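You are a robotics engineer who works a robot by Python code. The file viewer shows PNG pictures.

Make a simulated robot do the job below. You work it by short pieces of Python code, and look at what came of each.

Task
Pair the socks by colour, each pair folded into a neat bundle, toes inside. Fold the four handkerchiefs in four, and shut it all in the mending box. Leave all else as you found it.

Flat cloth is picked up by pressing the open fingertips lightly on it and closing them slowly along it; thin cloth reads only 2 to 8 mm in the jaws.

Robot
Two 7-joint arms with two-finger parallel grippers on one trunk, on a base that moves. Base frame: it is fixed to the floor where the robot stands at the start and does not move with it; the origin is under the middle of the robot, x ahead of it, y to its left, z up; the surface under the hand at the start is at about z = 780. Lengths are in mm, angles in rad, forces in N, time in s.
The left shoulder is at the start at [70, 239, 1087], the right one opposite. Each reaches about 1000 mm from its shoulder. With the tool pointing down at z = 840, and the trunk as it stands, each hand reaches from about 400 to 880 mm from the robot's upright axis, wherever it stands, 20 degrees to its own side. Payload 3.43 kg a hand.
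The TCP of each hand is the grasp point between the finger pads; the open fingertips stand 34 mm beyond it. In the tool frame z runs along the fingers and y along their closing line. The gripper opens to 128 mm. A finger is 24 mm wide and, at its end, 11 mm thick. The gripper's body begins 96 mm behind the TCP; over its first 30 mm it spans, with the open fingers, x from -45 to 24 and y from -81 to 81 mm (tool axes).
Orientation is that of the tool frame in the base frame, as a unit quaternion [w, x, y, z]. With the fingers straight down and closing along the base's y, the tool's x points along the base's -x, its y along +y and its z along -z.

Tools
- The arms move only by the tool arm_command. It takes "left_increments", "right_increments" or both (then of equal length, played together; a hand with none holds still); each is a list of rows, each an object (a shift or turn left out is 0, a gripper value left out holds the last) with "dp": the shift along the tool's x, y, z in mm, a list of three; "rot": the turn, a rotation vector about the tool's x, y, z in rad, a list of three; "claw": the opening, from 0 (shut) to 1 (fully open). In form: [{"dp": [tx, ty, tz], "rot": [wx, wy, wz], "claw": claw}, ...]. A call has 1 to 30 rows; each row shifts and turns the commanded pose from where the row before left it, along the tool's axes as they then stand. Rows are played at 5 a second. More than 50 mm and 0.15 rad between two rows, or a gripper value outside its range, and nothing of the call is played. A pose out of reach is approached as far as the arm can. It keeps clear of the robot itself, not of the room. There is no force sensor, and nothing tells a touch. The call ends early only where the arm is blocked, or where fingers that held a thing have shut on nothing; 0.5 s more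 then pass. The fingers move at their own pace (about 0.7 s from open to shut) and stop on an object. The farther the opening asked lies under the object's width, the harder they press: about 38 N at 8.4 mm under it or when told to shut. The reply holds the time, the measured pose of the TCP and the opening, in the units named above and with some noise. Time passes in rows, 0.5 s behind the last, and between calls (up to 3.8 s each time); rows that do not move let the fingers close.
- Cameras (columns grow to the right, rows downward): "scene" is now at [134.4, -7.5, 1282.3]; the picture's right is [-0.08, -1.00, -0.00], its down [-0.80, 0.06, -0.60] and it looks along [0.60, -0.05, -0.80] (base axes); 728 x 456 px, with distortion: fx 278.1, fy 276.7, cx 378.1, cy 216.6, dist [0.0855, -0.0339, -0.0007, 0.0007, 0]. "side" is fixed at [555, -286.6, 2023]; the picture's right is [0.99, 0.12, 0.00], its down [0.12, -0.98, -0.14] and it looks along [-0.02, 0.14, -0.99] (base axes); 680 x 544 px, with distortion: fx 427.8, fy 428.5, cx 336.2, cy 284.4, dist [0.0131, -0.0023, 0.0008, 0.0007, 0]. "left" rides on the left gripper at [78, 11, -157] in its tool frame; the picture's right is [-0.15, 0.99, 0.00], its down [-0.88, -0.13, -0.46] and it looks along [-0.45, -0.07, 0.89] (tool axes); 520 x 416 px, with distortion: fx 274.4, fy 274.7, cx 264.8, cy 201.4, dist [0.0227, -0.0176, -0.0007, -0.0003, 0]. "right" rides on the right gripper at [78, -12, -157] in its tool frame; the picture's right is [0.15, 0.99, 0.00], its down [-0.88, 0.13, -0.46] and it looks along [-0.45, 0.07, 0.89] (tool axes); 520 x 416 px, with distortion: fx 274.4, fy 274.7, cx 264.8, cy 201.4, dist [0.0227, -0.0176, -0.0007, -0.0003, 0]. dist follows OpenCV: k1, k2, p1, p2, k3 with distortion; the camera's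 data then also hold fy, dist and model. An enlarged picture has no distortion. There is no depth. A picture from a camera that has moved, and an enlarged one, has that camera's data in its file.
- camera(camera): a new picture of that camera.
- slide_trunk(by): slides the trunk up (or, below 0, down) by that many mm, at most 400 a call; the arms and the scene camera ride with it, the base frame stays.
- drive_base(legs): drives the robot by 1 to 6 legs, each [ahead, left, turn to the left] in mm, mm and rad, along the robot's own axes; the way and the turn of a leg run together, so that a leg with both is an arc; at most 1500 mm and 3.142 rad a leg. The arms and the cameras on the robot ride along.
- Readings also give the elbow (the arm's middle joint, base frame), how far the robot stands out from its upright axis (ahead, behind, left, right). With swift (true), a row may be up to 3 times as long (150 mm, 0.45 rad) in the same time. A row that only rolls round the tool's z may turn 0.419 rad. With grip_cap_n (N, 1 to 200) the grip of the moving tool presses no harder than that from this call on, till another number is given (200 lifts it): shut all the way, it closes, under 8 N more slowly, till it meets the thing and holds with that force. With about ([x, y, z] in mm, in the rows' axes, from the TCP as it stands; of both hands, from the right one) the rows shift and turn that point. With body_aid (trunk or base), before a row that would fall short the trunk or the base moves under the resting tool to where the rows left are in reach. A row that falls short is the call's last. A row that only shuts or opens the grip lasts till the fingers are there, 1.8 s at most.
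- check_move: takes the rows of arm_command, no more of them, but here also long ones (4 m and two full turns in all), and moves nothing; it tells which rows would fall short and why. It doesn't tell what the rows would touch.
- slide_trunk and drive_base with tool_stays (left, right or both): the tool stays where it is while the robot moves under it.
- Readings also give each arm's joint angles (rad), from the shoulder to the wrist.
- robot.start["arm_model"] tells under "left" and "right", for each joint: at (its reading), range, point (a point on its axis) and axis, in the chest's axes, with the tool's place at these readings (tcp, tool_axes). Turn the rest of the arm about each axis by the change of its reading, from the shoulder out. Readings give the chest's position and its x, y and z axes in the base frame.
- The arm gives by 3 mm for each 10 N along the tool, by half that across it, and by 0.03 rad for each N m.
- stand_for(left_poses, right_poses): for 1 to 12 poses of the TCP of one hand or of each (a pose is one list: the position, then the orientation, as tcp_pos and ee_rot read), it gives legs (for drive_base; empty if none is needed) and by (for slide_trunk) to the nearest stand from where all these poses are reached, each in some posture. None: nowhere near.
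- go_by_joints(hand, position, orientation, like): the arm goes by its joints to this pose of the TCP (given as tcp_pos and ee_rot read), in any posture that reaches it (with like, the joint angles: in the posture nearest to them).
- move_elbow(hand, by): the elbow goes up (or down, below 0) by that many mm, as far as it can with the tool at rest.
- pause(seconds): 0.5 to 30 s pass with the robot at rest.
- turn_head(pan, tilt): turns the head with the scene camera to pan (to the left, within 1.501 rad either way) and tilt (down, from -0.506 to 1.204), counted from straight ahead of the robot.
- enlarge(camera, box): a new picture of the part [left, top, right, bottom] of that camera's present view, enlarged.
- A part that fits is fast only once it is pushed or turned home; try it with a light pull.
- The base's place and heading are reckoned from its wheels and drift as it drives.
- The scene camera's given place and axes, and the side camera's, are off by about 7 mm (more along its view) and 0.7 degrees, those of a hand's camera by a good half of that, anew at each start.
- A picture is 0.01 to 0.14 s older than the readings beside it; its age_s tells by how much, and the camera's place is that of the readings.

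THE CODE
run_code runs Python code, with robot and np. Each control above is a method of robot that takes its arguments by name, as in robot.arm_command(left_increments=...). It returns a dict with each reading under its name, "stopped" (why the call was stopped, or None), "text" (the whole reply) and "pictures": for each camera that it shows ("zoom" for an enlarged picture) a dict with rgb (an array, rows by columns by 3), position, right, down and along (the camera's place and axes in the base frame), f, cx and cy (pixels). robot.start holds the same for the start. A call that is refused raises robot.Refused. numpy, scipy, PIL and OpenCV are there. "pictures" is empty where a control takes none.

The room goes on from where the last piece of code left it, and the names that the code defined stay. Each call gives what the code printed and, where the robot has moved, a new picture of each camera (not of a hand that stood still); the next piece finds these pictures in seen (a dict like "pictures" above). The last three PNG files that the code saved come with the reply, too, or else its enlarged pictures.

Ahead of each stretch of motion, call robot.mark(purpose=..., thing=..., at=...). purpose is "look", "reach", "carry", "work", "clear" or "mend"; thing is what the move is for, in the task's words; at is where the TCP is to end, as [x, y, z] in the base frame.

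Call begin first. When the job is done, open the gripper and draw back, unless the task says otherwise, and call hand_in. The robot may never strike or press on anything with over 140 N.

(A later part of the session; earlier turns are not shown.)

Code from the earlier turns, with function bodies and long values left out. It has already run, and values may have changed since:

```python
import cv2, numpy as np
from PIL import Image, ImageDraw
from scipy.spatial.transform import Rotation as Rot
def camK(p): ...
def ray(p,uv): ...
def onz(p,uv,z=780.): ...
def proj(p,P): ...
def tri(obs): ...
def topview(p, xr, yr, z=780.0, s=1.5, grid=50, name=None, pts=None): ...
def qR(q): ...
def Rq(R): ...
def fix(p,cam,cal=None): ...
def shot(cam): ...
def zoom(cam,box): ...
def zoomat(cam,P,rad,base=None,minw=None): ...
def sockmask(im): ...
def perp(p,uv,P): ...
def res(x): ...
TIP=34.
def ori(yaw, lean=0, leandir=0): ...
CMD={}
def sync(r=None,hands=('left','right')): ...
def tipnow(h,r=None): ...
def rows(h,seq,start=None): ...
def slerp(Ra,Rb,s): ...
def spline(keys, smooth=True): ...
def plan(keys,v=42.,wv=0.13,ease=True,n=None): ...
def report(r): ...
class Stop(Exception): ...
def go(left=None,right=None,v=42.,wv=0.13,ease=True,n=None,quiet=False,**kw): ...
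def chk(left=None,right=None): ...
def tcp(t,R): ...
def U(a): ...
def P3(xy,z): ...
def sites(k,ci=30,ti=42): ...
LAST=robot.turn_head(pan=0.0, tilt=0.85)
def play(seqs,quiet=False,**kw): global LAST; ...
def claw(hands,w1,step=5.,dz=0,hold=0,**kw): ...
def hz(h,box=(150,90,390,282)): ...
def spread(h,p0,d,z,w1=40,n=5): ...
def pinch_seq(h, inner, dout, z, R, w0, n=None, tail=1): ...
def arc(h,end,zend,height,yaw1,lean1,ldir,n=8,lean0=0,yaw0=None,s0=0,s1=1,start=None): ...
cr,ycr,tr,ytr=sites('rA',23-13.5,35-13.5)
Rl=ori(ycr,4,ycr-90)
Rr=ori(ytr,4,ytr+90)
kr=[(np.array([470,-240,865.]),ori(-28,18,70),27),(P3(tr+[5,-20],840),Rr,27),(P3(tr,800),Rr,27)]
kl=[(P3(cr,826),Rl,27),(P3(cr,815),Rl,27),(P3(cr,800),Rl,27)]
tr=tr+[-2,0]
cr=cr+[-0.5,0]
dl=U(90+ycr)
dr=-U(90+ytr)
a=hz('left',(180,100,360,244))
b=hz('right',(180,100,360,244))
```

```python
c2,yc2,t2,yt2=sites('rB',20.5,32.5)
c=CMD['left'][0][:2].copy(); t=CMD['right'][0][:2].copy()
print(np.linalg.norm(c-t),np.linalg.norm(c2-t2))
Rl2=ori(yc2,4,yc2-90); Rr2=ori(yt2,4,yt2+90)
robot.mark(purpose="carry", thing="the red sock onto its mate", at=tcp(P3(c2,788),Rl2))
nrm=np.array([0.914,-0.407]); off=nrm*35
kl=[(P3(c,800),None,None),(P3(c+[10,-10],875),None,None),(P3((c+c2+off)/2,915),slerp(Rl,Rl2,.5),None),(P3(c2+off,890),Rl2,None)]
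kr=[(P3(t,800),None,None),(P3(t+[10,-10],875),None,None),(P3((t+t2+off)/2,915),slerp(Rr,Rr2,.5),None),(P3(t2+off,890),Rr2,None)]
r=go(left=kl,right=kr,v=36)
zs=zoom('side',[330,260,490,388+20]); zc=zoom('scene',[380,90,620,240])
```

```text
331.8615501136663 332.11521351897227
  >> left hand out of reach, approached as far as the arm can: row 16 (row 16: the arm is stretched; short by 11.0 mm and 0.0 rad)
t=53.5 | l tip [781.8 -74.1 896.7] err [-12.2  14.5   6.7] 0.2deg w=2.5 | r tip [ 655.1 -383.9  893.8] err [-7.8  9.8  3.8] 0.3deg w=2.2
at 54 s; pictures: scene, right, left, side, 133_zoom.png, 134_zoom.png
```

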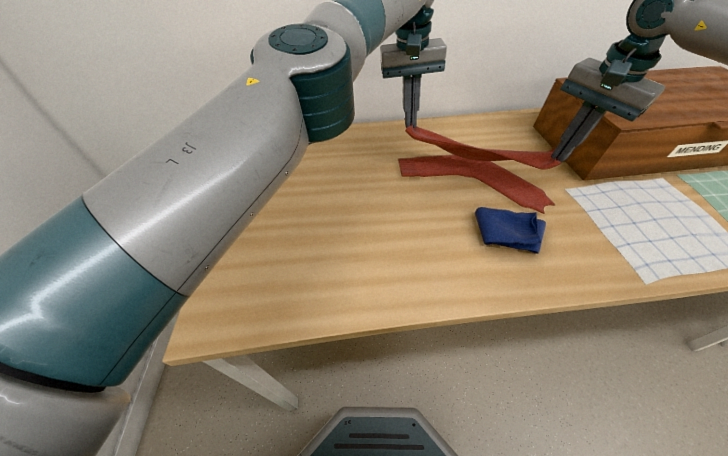

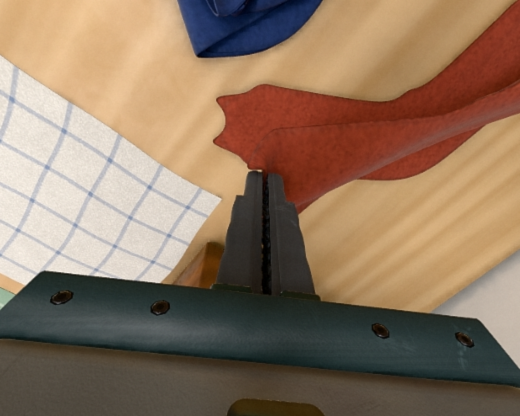

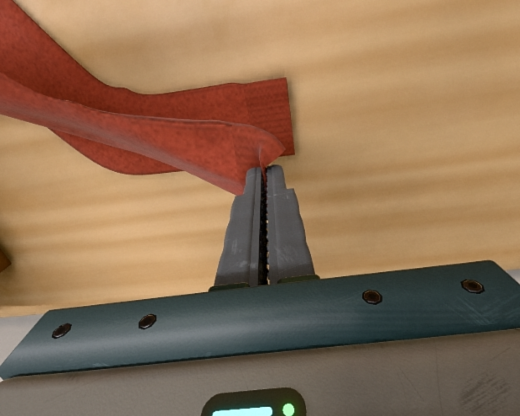

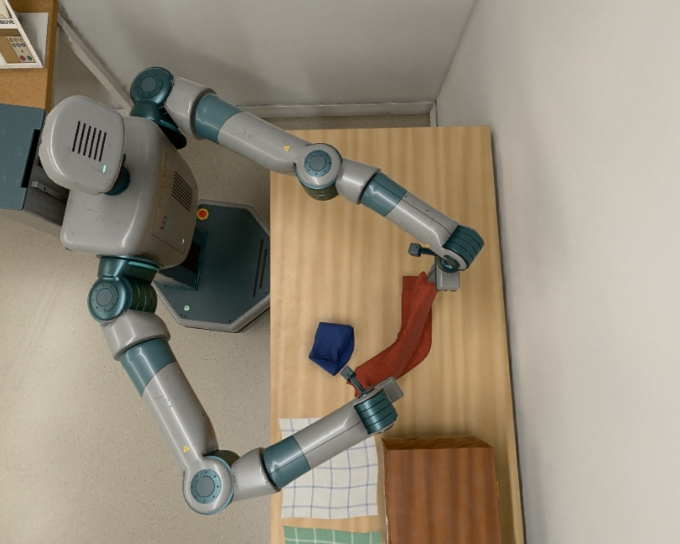

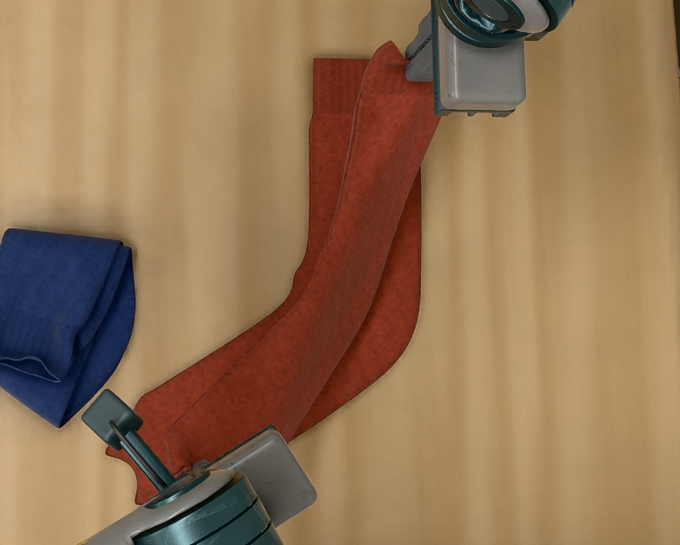

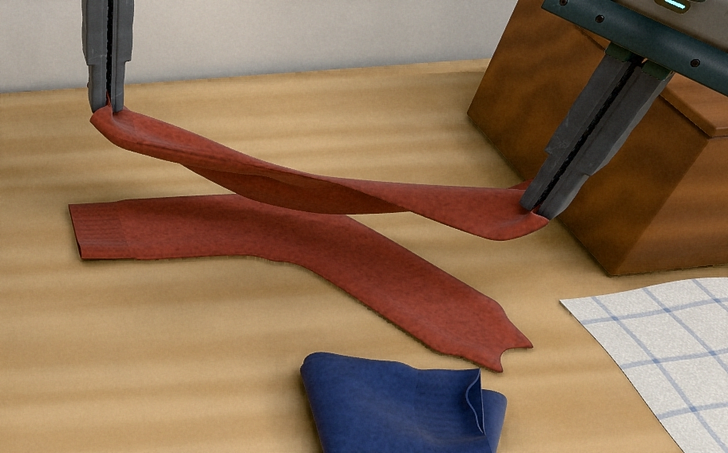

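```python
BIAS=np.array([-0.8,0.6,0.8])
def sync(r=None,hands=('left','right')):
    r=r or LAST
    for h in hands:
        R=qR(r[h+'_ee_rot']); CMD[h]=(np.array(r[h+'_tcp_pos'])+TIP*R[:,2]-BIAS,R,CMD[h][2])
def play(seqs,quiet=False,**kw):
    global LAST
    n=max(len(s) for s in seqs.values())
    seqs={h:list(s)+[s[-1]]*(n-len(s)) for h,s in seqs.items()}
    for i in range(0,n,30):
        args={h+'_increments':rows(h,s[i:i+30]) for h,s in seqs.items()}
        r=robot.arm_command(**args,**kw); LAST=r
        for h,s in seqs.items():
            e=s[i:i+30][-1]; CMD[h]=(np.array(e[0],float),e[1],CMD[h][2] if e[2] is None else e[2])
        extra=[l for l in r['text'].split('\n') if not any(l.startswith(k) for k in('clock','left_','right_','trunk travel','robot x','stands','chest','head','left joints allow','right joints allow'))]
        if extra: print('  >>',' '.join(extra)[:600])
        if r['stopped'] or 'out of reach' in r['text']:
            report(r); sync(r,tuple(seqs)); raise Stop(r['stopped'] or 'out of reach')
    if not quiet: report(r)
    return r
sync()
def curve_tri(pa,ca,pb,cb):
    def dens(c):
        c=np.array(c,float); s=np.r_[0,np.cumsum(np.linalg.norm(np.diff(c,axis=0),axis=1))]; u=np.linspace(0,s[-1],200)
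        return np.c_[np.interp(u,s,c[:,0]),np.interp(u,s,c[:,1])]
    out=[]; db=dens(cb); c2_,v2=ray(pb,db)
    for uv in ca:
        c1,v1=ray(pa,[uv]); nn=np.cross(v1[0],v2); d=np.abs(nn@(c2_-c1))/np.linalg.norm(nn,axis=1); j=d.argmin()
        out.append((tri([(pa,uv),(pb,db[j])])[0],round(d[j],1)))
    return out
for o in curve_tri(zs,[(403,210),(385,265),(370,305),(345,345),(320,385)],zc,[(180,162),(230,188),(270,204),(310,211),(360,214),(410,211)]): print(o)
print(onz(zs,[(420,290),(414,335),(395,362)],783))
```

```text
(array([ 794. , -172.7,  818.2]), np.float64(0.0))
(array([ 787.4, -214.8,  800.9]), np.float64(0.4))
(array([ 780.2, -245.9,  794.9]), np.float64(0.5))
(array([ 762.5, -278.7,  802.6]), np.float64(0.2))
(array([ 744.8, -310.2,  815. ]), np.float64(0.4))
[[ 819.6 -229.6  783. ]
 [ 818.1 -264.5  783. ]
 [ 805.4 -286.7  783. ]]
at 54 s; pictures: none, as the robot has not moved
```

```python
def leaned(R,deg,heading):
    d=np.radians(heading); ax=np.array([np.sin(d),-np.cos(d),0]); return Rot.from_rotvec(ax*np.radians(deg)).as_matrix()@R
kl=[(P3(c2+nrm*52,893),leaned(Rl2,20,-24),None)]; kr=[(P3(t2+nrm*52,893),leaned(Rr2,20,-24),None)]
chk(left=kl+[(P3(c2+nrm*40,850),leaned(Rl2,15,-24),None),(P3(c2+nrm*18,812),leaned(Rl2,7,-24),None),(P3(c2,788),Rl2,None)])
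r=go(left=kl,right=kr,v=25,wv=0.1)
zs=zoom('side',[330,260,490,388+20]); zc=zoom('scene',[380,90,620,240])
```

```text
every row is in reach
t=56.1 | l tip [805.6 -92.1 892.9] err [-3.9  3.5 -0.1] 0.3deg w=2.4 | r tip [ 677.  -400.1  894.3] err [-1.4  0.6  1.3] 0.3deg w=2.2
at 56 s; pictures: scene, right, left, side, 138_zoom.png, 139_zoom.png
```

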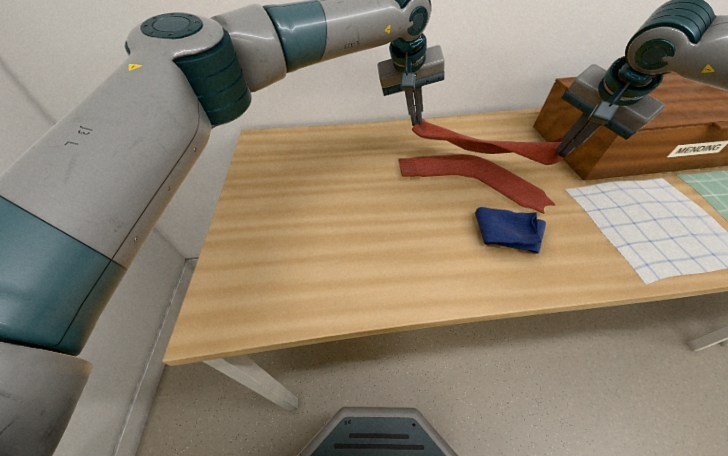

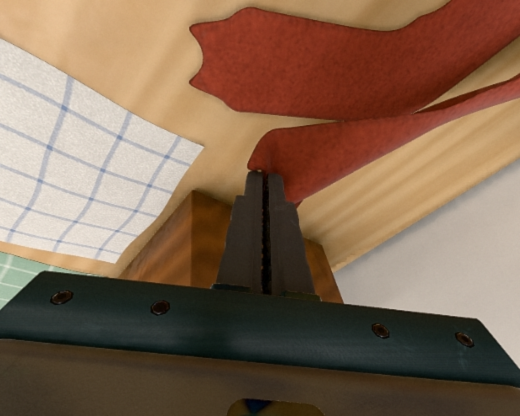

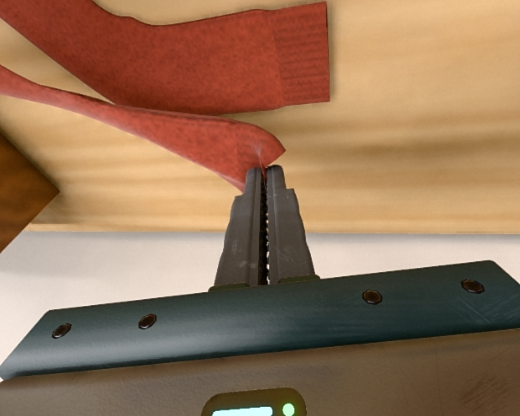

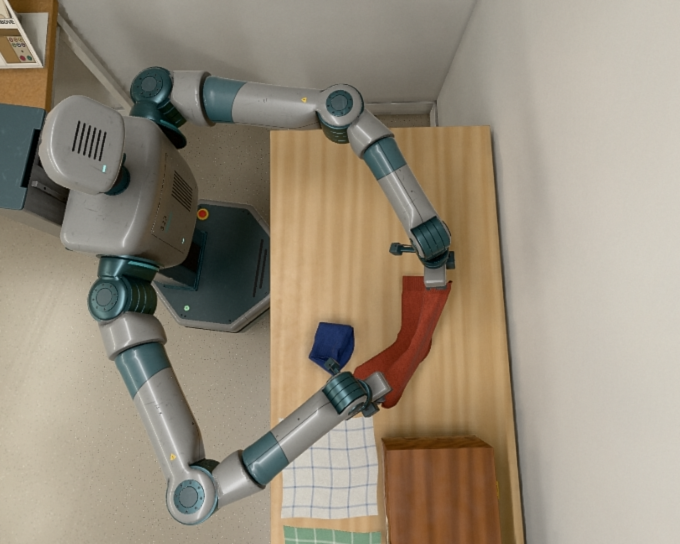

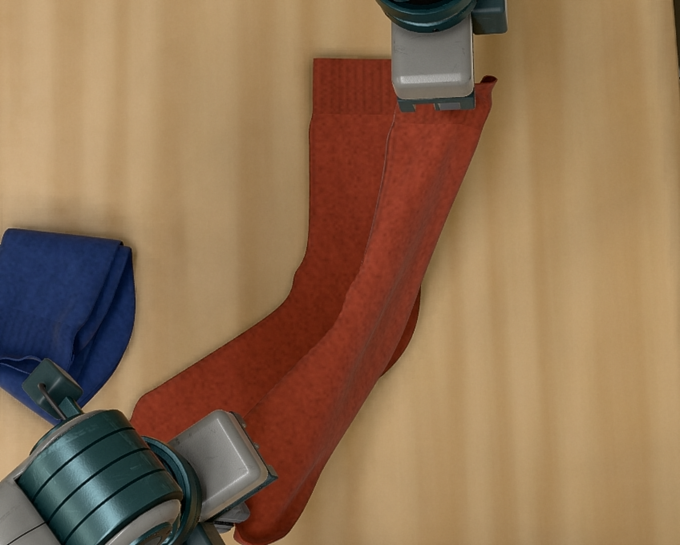

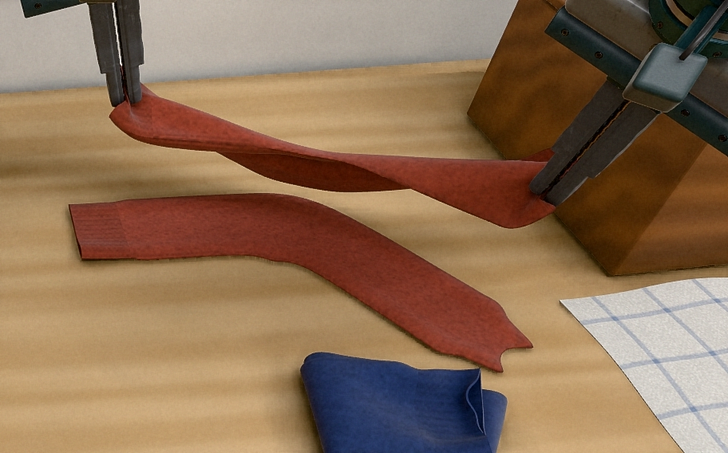

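```python
sync(hands=('left',))
for o in curve_tri(zs,[(430,260),(414,302),(398,341),(378,380)],zc,[(218,154),(260,177),(300,187),(340,191),(380,191),(412,189)]): print(o)
kl=[];kr=[]
for o,z,l in [(56,878,18),(45,850,14),(24,818,8),(3,796,2),(-2,788,0)]:
    kl.append((P3(c2+nrm*o,z),leaned(Rl2,l,-24),None)); kr.append((P3(t2+nrm*o,z),leaned(Rr2,l,-24),None))
r=go(left=kl[:3],right=kr[:3],v=20,wv=0.1)
zs=zoom('side',[330,260,490,388+20]); zc=zoom('scene',[380,110,600,248])
```

```text
(array([ 818.9, -207.4,  812.2]), np.float64(0.0))
(array([ 812.1, -239.8,  801. ]), np.float64(0.3))
(array([ 803. , -270.6,  799.3]), np.float64(0.3))
(array([ 789.2, -301.6,  806. ]), np.float64(0.0))
t=58.1 | l tip [782.7 -83.1 819.2] err [-1.2  1.   1.2] 0.4deg w=2.4 | r tip [ 651.7 -389.   819. ] err [-1.1  0.3  1. ] 0.1deg w=2.2
at 58 s; pictures: scene, right, left, side, 142_zoom.png, 143_zoom.png
```

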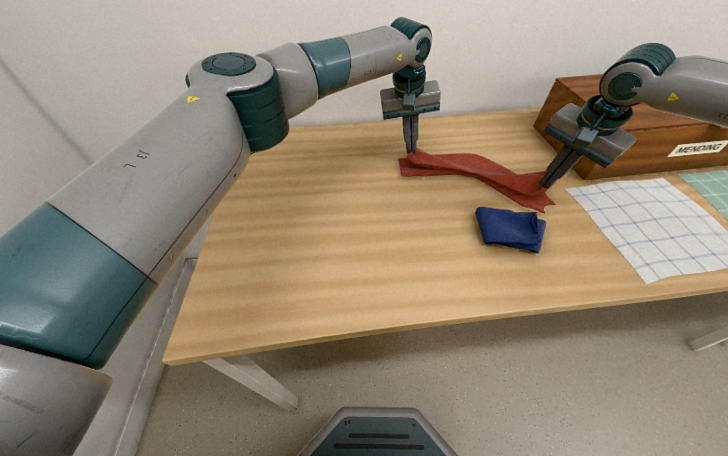

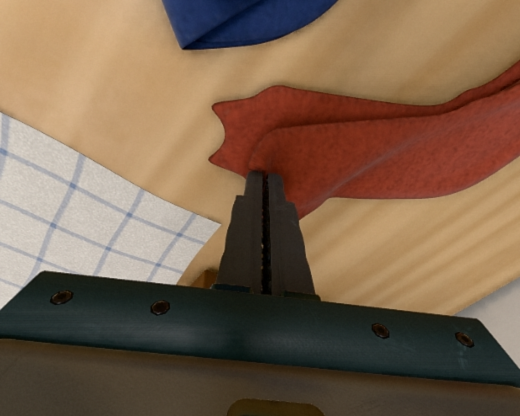

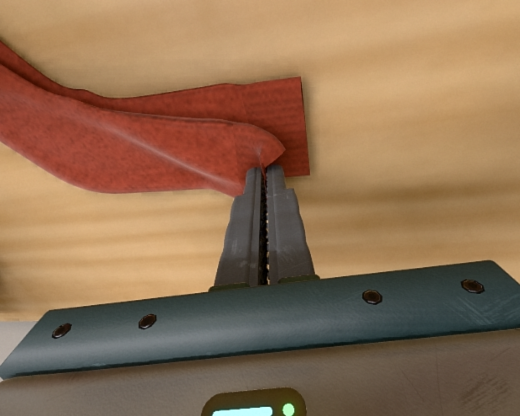

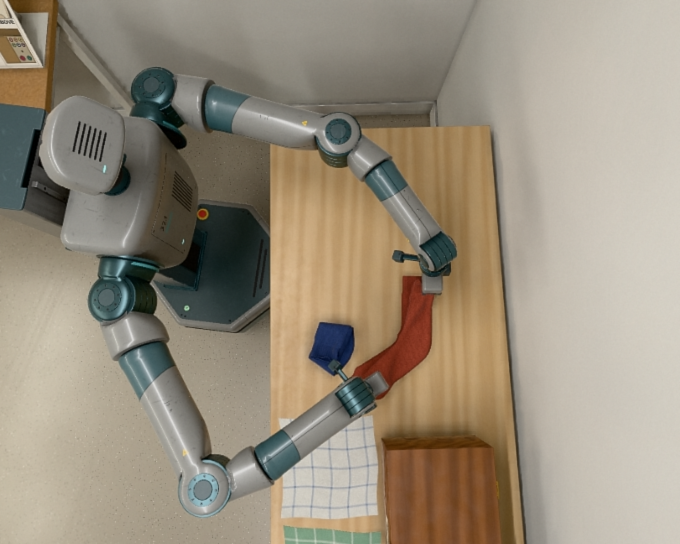

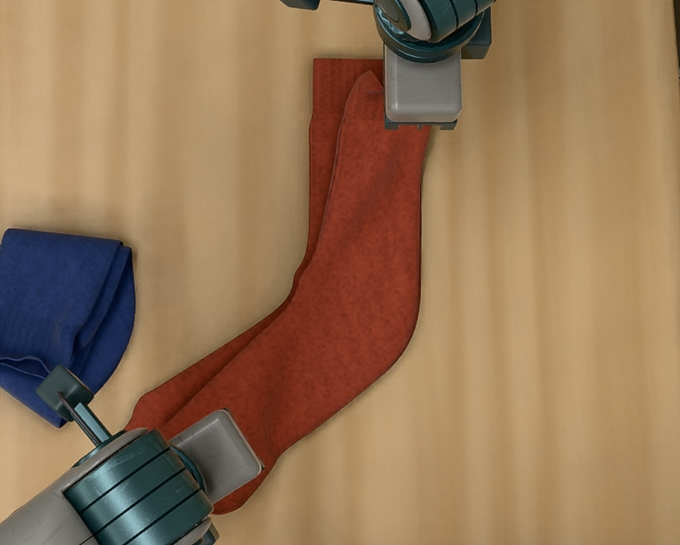

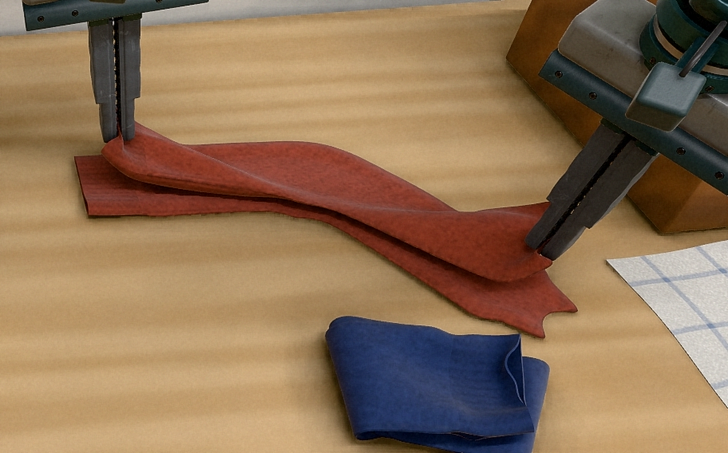

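```python
r=go(left=kl[3:],right=kr[3:],v=16,wv=0.1)
pl=CMD['left'][0][:2].copy(); pr=CMD['right'][0][:2].copy()
r=play({'left':spread('left',pl,U(90+yc2),789,w1=32,n=3),'right':spread('right',pr,-U(90+yt2),789,w1=32,n=3)})
zc=zoom('scene',[380,110,600,248]); topview(zc,(560,860),(-450,-20),z=786,s=2.2,name='a.png')
a=hz('left',(180,100,360,244)); b=hz('right',(180,100,360,244)); Image.fromarray(np.hstack([a['rgb'],b['rgb']])).save('b.png')
```

```text
t=59.5 | l tip [759.7 -72.8 789.3] err [-0.5  0.8  1.3] 0.3deg w=2.4 | r tip [ 627.9 -378.4  789. ] err [-1.1  0.3  1. ] 0.2deg w=2.2 
t=60.5 | l tip [758.1 -58.5 789.9] err [-0.6  0.6  0.9] 0.2deg w=32.3 | r tip [ 617.1 -387.5  789.9] err [-0.7  0.4  0.9] 0.1deg w=32.3
at 60 s; pictures: scene, right, left, side, a.png, b.png
```

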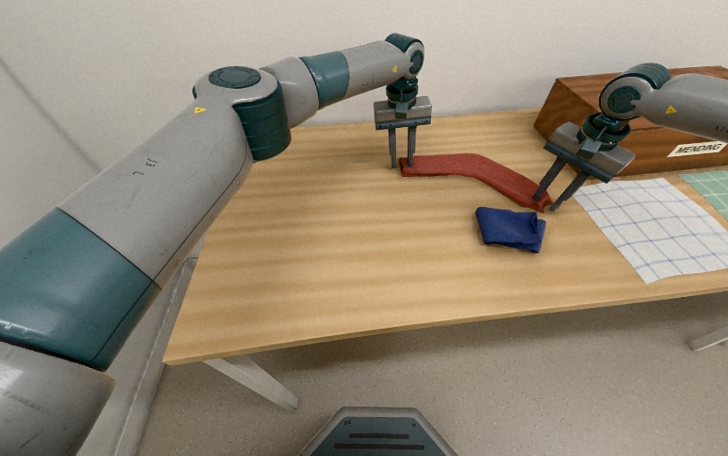

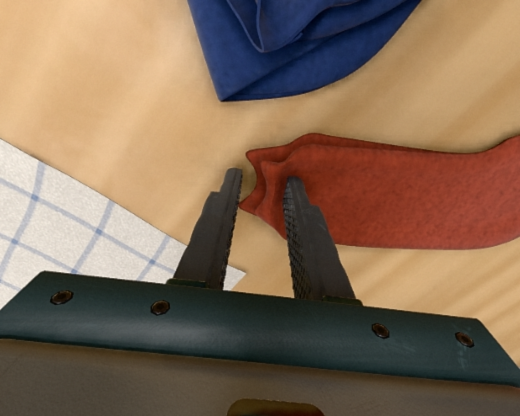

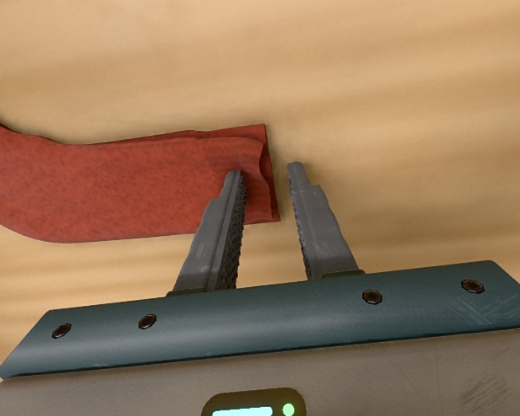

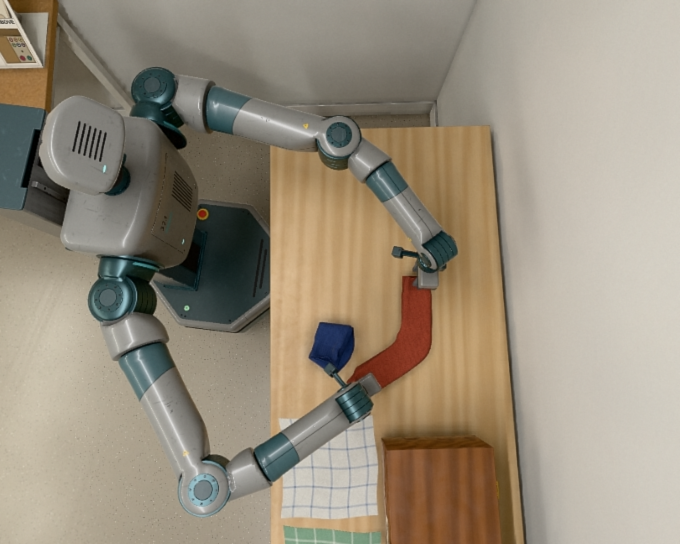

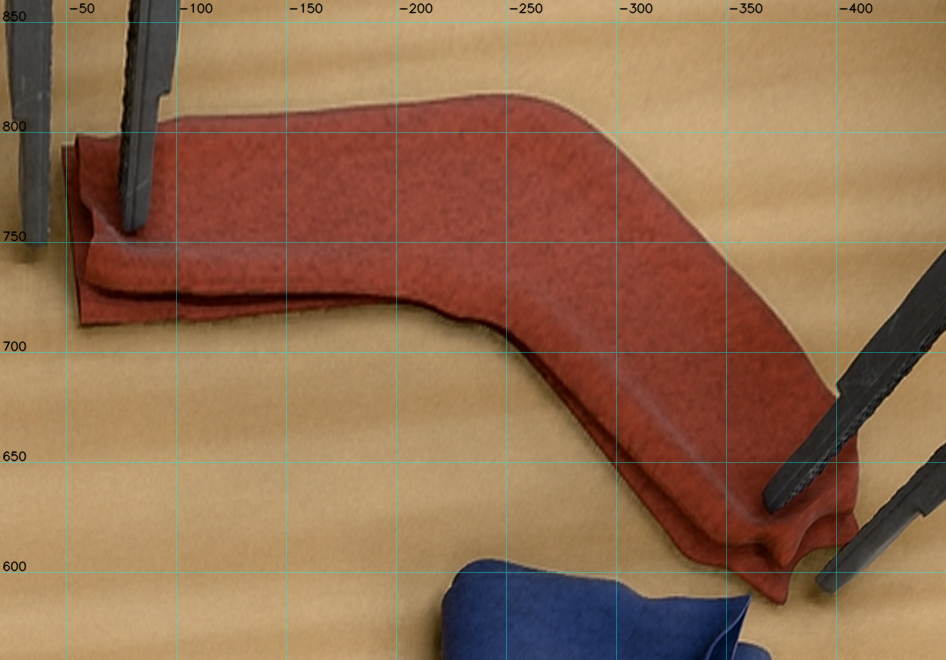

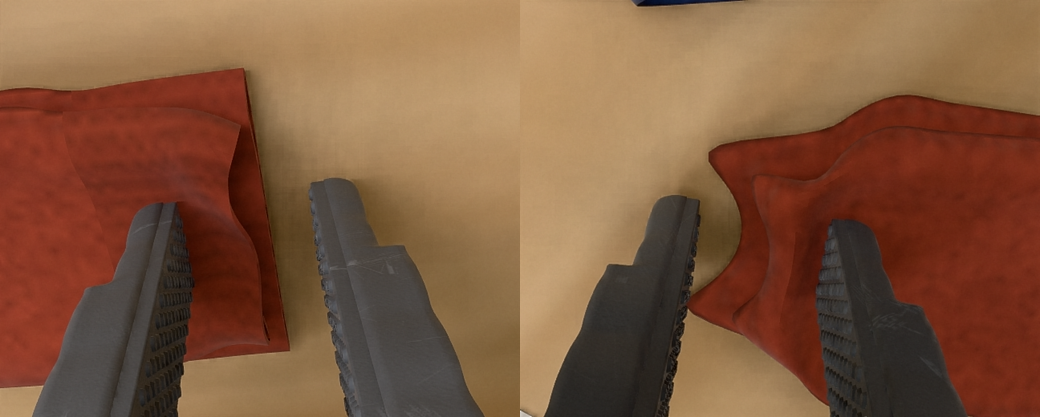

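```python
dr=-U(90+yt2); Rr=ori(yt2,6,yt2+90); inner=np.array([605.6,-400])-39*dr+np.array([0.5,-0.5])
G=P3(inner+2.5*dr,781.3)
keys=arc('right',(763,-226),803,80,-27,35,-117,yaw0=yt2,lean0=-6,start=G)
chk(right=[(G,Rr,None)]+keys)
chk(right=[(G,Rr,None)]+keys+[(np.array([762,-66,800.]),ori(5.5,6,-84.5),None),(np.array([762,-66,780.]),ori(5.5,6,-84.5),None)])
```

```text
right hand would fall short: row 8, 9 (row 8: the arm would meet the other arm; short by 3.0 mm and 0.017 rad; no clear posture reaches the last pose from here; it does with the base 71.0 mm ahead and 71.0 to the left; it does with the tool turned by [0.471, -0.244, 0.0] rad about the base axes; with body_aid the robot looks for a place from which the rows are in reach)
right hand would fall short: row 8, 9, 10, 11 (row 8: the arm would meet the other arm; short by 3.0 mm and 0.017 rad; no clear posture reaches the last pose from here; it does with the base 71.0 mm ahead and 71.0 to the left; it does with the tool turned by [0.524, 0.052, 0.0] rad about the base axes; with body_aid the robot looks for a place from which the rows are in reach)
at 60 s; pictures: scene, side
```

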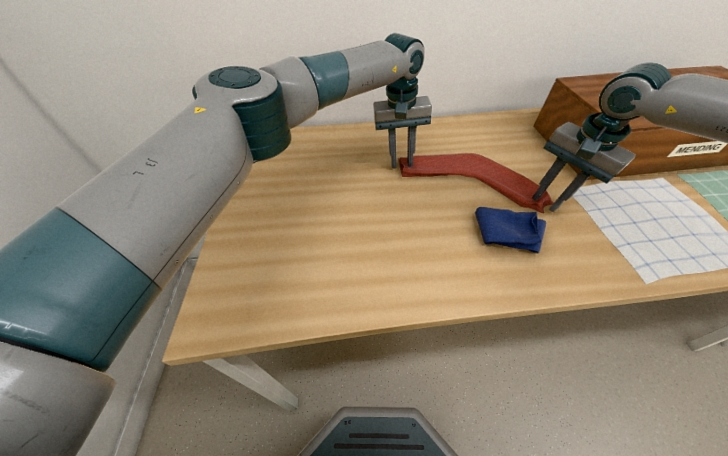

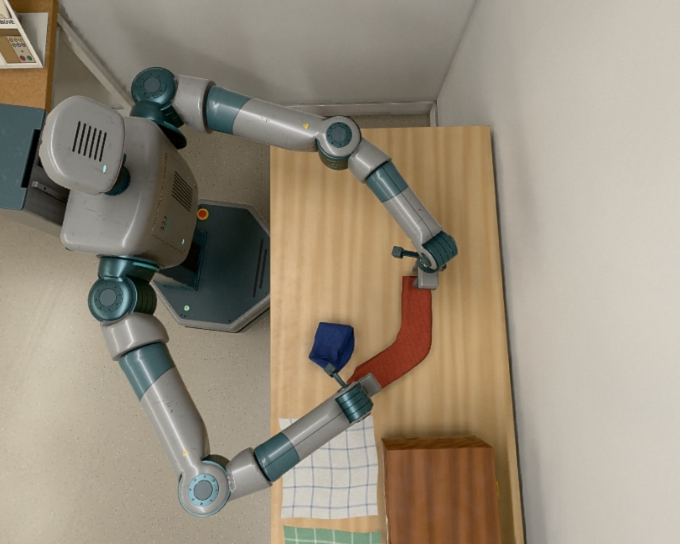

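```python
robot.mark(purpose="reach", thing="the toes of the red pair", at=tcp(G,Rr))
sl=plan({'left':[(CMD['left'][0]+[-3,6,45],None,None),(np.array([670,90,900.]),ori(6),None),(np.array([570,230,925.]),ori(7),None)]})['left']
p=inner+17*dr
sr=[(P3(p,790),Rr,34),(P3(p,784),Rr,34),(P3(p,781.3),Rr,34),(P3(p,781.3),Rr,34)]+pinch_seq('right',inner,dr,781.3,Rr,34)
r=play({'left':sl,'right':sr})
chk(right=keys+[(np.array([762,-66,800.]),ori(5.5,6,-84.5),None),(np.array([762,-66,780.]),ori(5.5,6,-84.5),None)])
b=hz('right',(180,100,360,244))
```

```text
t=64.0 | l tip [569.6 231.3 925.9] err [-0.4  1.3  0.9] 0.4deg w=32.3 | r tip [ 633.6 -376.4  784.2] err [-0.9  1.1  2.9] 0.1deg w=2.4 
right hand would fall short: row 8 (row 8: the arm is stretched; short by 30.0 mm and 0.017 rad; another posture of the arm reaches the last pose; with body_aid the robot looks for a place from which the rows are in reach)
at 64 s; pictures: scene, right, left, side, 156_zoom.png
```

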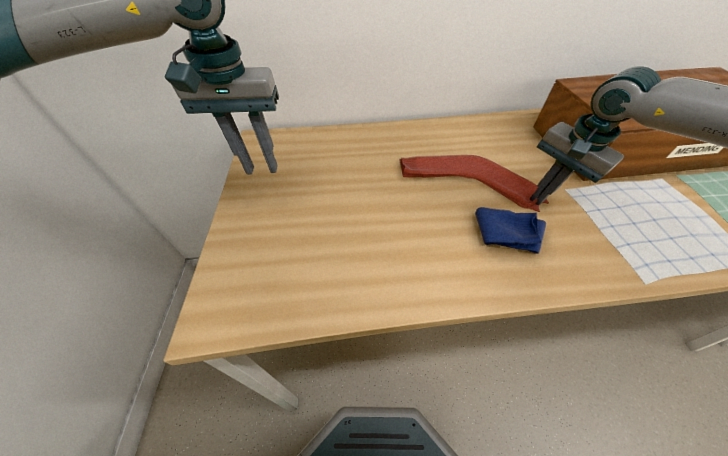

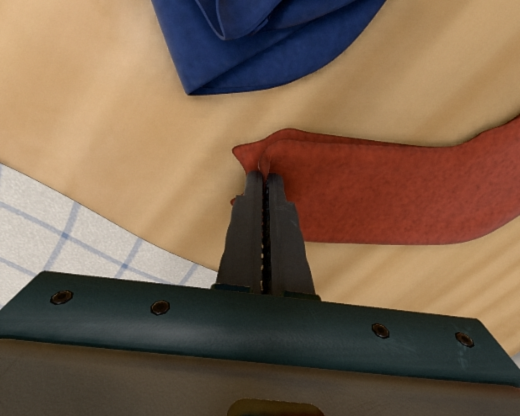

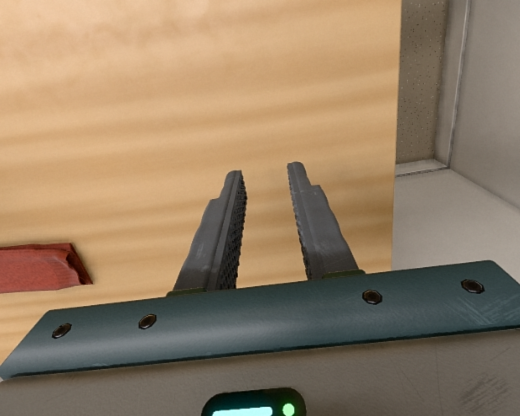

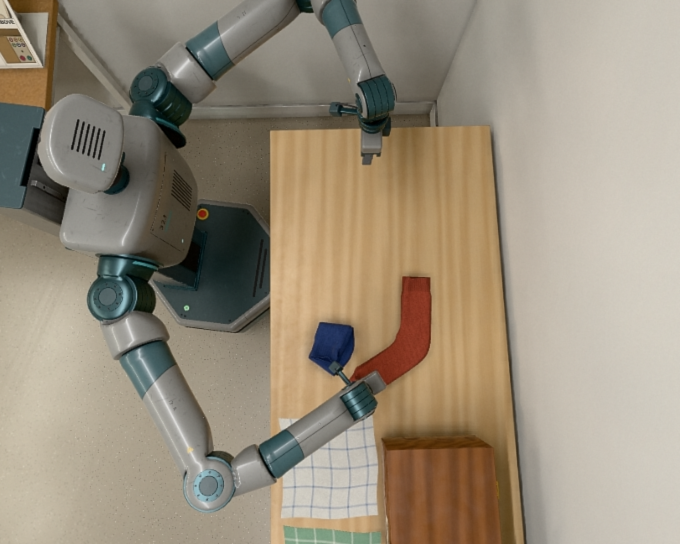

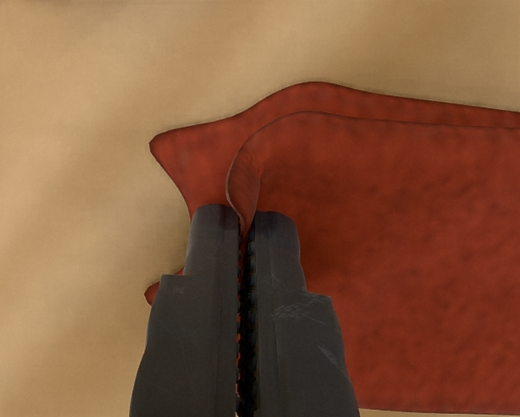

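```python
T0=np.array([605.6,-400])+[0.5,-0.5]
Rr=ori(yt2,5,yt2+90); inner=T0-59*dr; p=inner+19*dr; p0=CMD['right'][0][:2]
robot.mark(purpose="mend", thing="the toes of the red pair", at=tcp(P3(inner,782),Rr))
sr=[(P3(p0,787),Rr,12),(P3((p0+p)/2,793),Rr,28),(P3(p,795),Rr,38),(P3(p,790),Rr,38),(P3(p,784),Rr,38),(P3(p,781),Rr,38),(P3(p,781),Rr,38)]
r=play({'right':sr})
b0=hz('right',(180,100,360,244))
r=play({'right':pinch_seq('right',inner,dr,781,Rr,38)})
b=hz('right',(180,100,360,244))
```

```text
t=65.5 | l tip [569.9 231.7 925.8] err [-0.1  1.7  0.8] 0.4deg w=32.3 | r tip [ 636.1 -374.4  784.1] err [-1.   1.   3.1] 0.2deg w=38.4 
t=67.6 | l tip [569.8 231.8 925.7] err [-0.2  1.8  0.7] 0.4deg w=32.3 | r tip [ 649.4 -364.4  784.3] err [-0.6  0.6  3.3] 0.2deg w=4.1
at 68 s; pictures: scene, right, side, 159_zoom.png, 161_zoom.png
```

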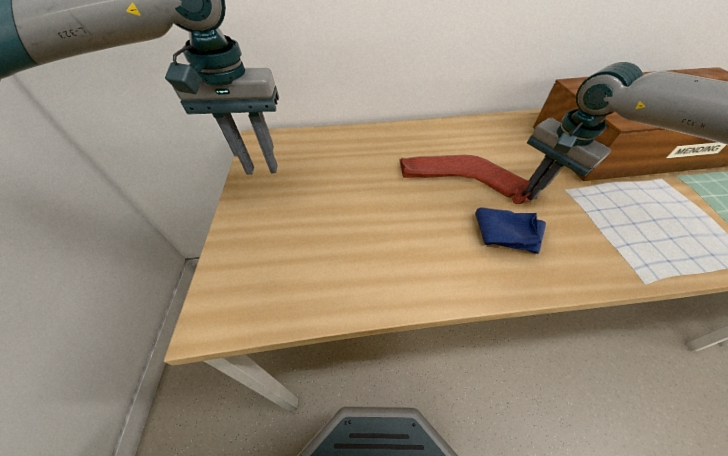

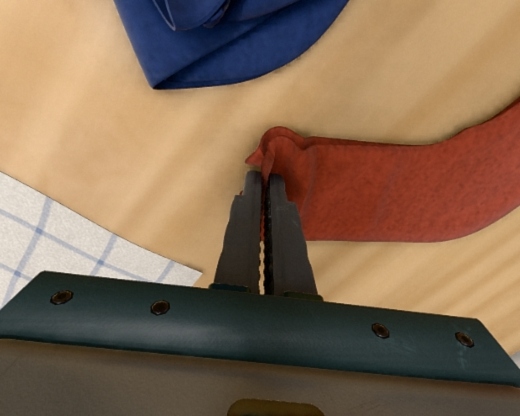

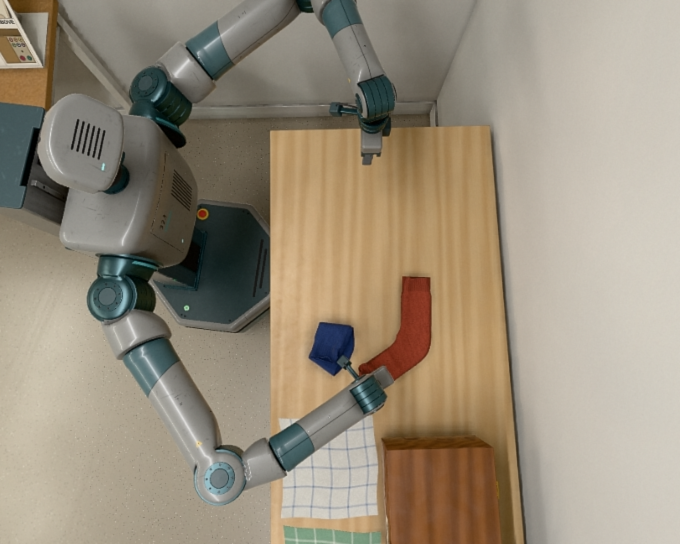

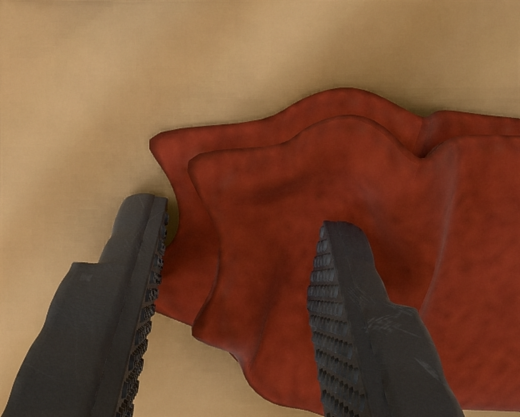

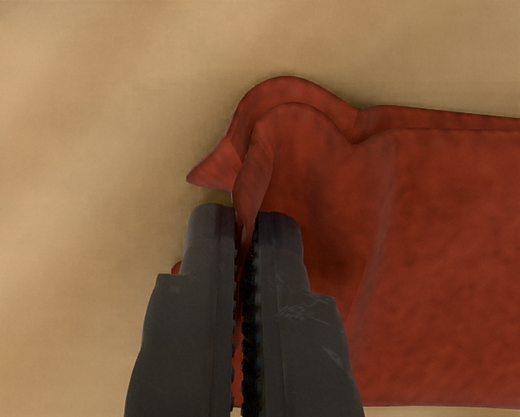

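```python
keys=arc('right',(767,-220),803,80,-25,33,-115,yaw0=yt2,lean0=-5)
keys=[(t,leaned(R,12*min(1,(i+1)/6),-25),w) for i,(t,R,w) in enumerate(keys)]
chk(right=keys)
robot.mark(purpose="work", thing="fold the red pair's toes in", at=tcp(keys[-1][0],keys[-1][1]))
r=go(right=keys,v=28,wv=0.11)
zc=zoom('scene',[385,125,545,225]); topview(zc,(640,860),(-380,-20),z=790,s=2.6,name='a.png'); Image.fromarray(zc['rgb']).save('b.png')
```

```text
every row is in reach
t=71.3 | l tip [570.1 232.8 925.3] err [0.1 2.8 0.3] 0.4deg w=32.3 | r tip [ 766.5 -220.4  803.5] err [-0.5 -0.4  0.5] 0.3deg w=3.6
at 71 s; pictures: scene, right, side, a.png, b.png
```

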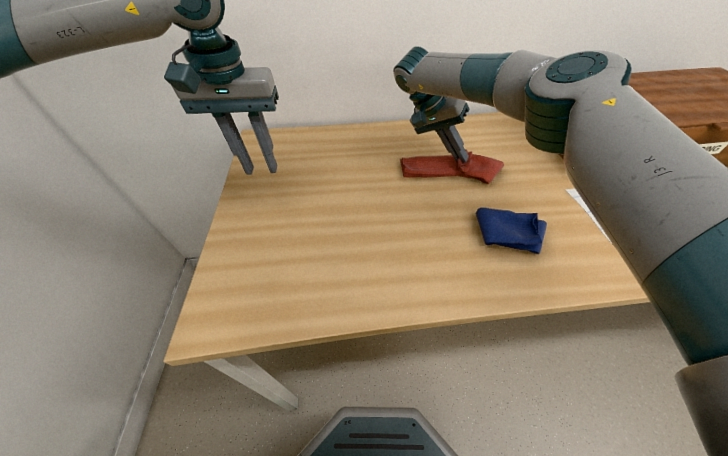

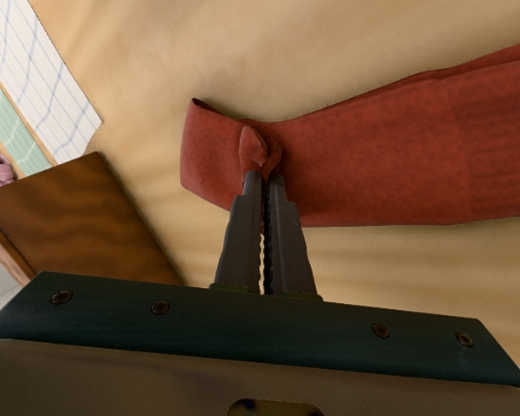

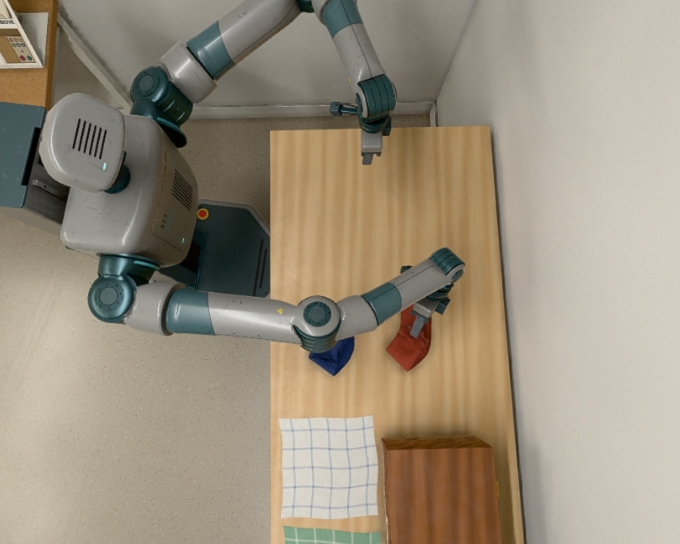

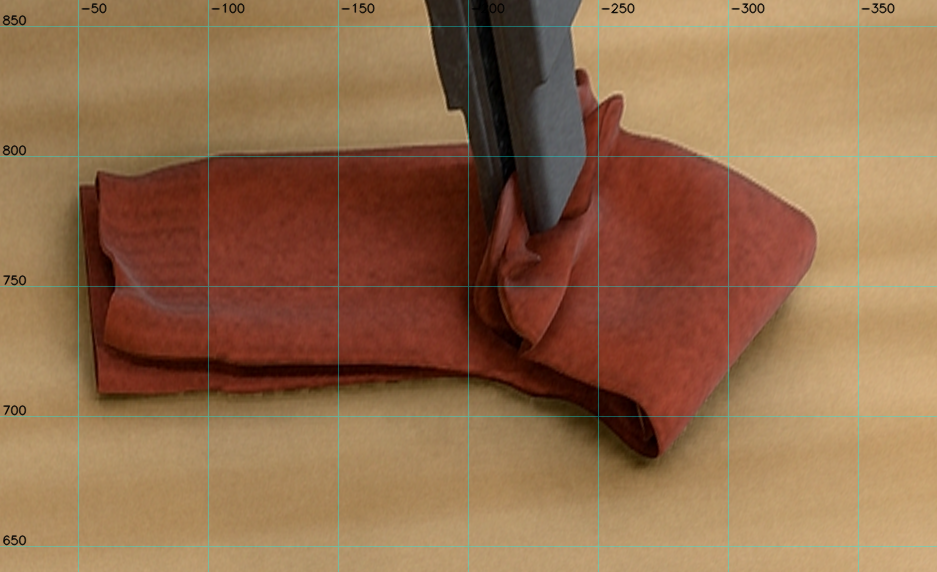

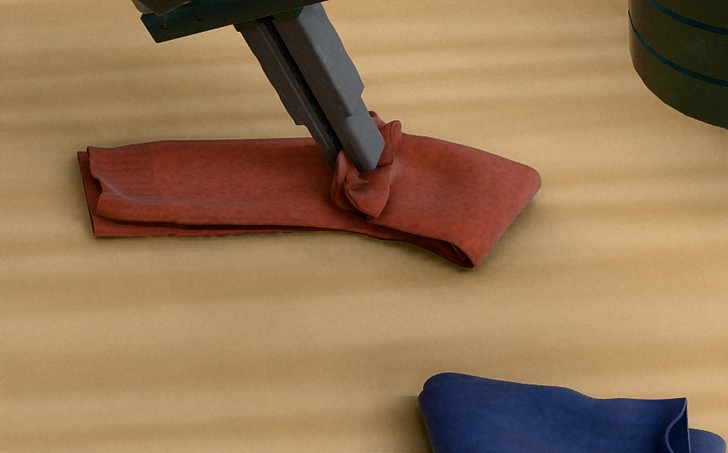

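```python
t0,Rf,_=CMD['right']; zax=Rf[:,2]
Rr=ori(5.5,5,-84.5)
robot.mark(purpose="reach", thing="the cuffs of the red pair", at=tcp(P3((762,-70),783),Rr))
t1=t0+[-2,1,-4]
k2=[(t1+P3(U(75)*22,16),slerp(Rf,Rr,0.2),26),(P3((768,-140),838),slerp(Rf,Rr,0.65),34),(P3((763,-68),806),Rr,34)]
chk(right=k2)
play({'right':[(t1,Rf,0),(t1+[0,0,2],Rf,14),(t1+[0,0,4],Rf,22)]},quiet=True)
r=go(right=k2,v=36)
zc=zoom('scene',[385,125,545,225]); topview(zc,(640,860),(-380,-20),z=790,s=2.6,name='a.png'); 
topview(shot('right'),(640,860),(-380,-20),z=785,s=2.6,name='b.png')
```

```text
every row is in reach
t=74.4 | l tip [570.1 232.7 925.3] err [0.1 2.7 0.3] 0.4deg w=32.3 | r tip [762.7 -68.9 806.3] err [-0.3 -0.9  0.3] 0.3deg w=34.7
at 74 s; pictures: scene, right, side, a.png, b.png
```

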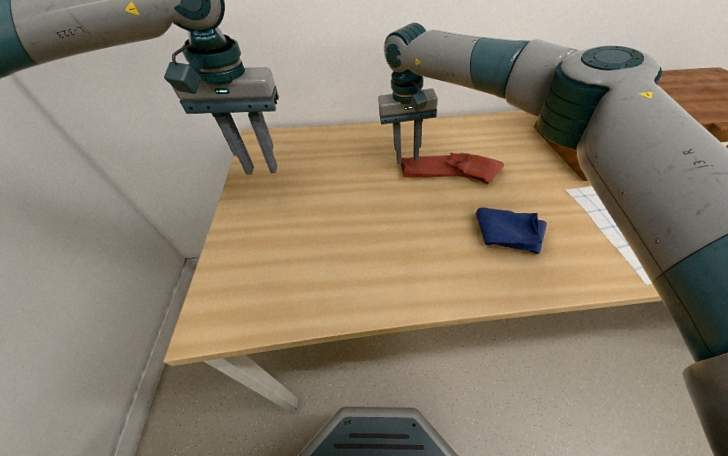

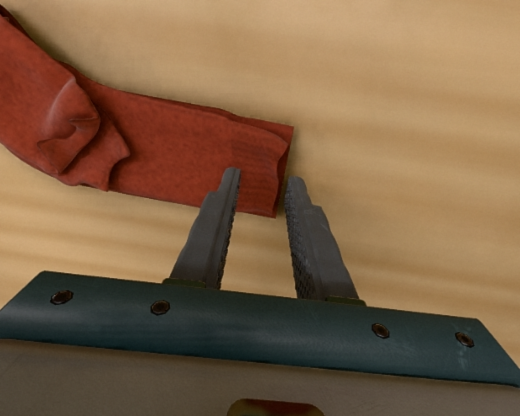

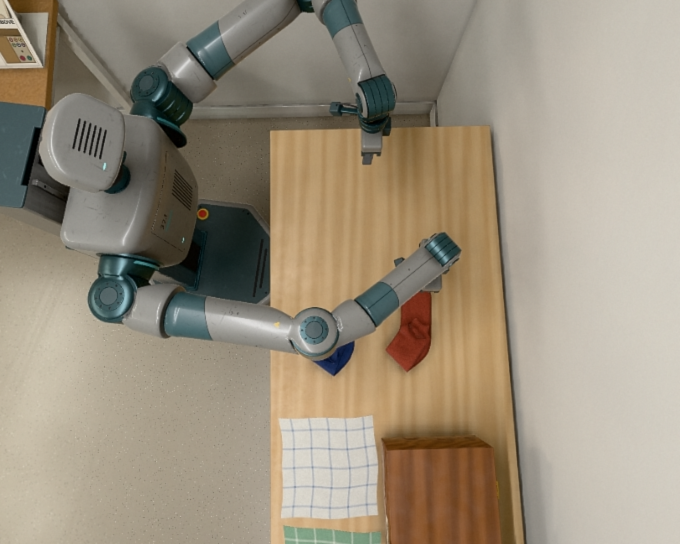

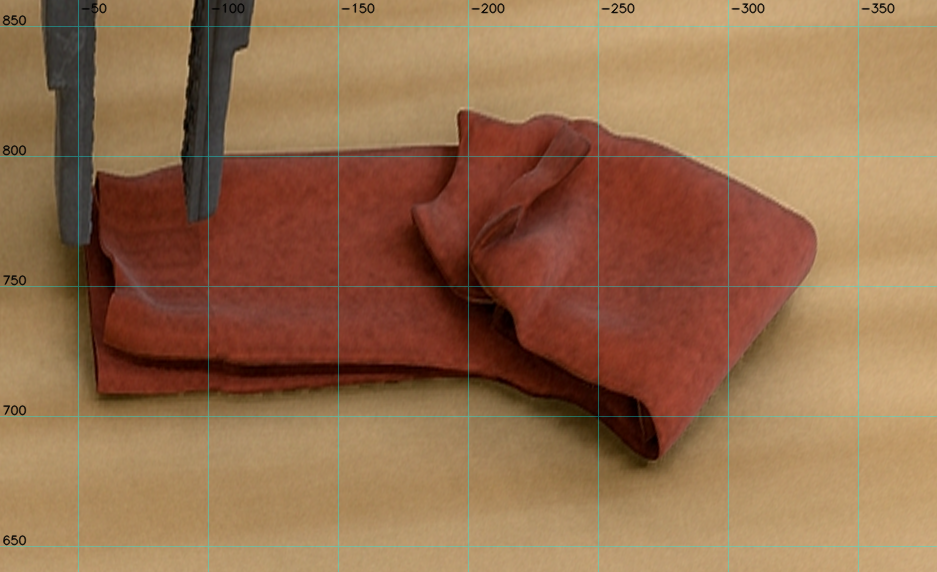

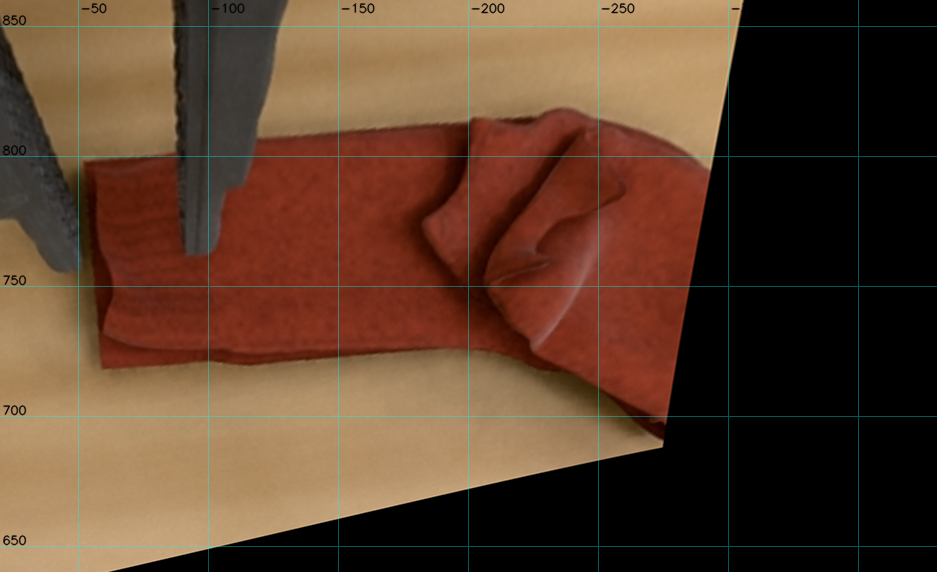

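```python
Rr=ori(5.5,6,-84.5); dout=U(95.5); inner=np.array([763.,-86.5])
go(right=[(P3(inner+17.5*dout,790),Rr,35),(P3(inner+17.5*dout,780.8),Rr,35)],v=14)
r=play({'right':pinch_seq('right',inner,dout,780.8,Rr,35)})
b=hz('right',(180,110,360,254))
```

```text
t=75.4 | l tip [570.1 232.9 925.3] err [0.1 2.9 0.3] 0.4deg w=32.3 | r tip [761.2 -69.6 783.6] err [-0.1 -0.5  2.8] 0.2deg w=34.7 
t=81.7 | l tip [569.8 233.  925.4] err [-0.2  3.   0.4] 0.4deg w=32.3 | r tip [762.5 -83.5 783.8] err [-0.3  0.6  3. ] 0.2deg w=6.9
at 82 s; pictures: scene, right, side, 175_zoom.png
```

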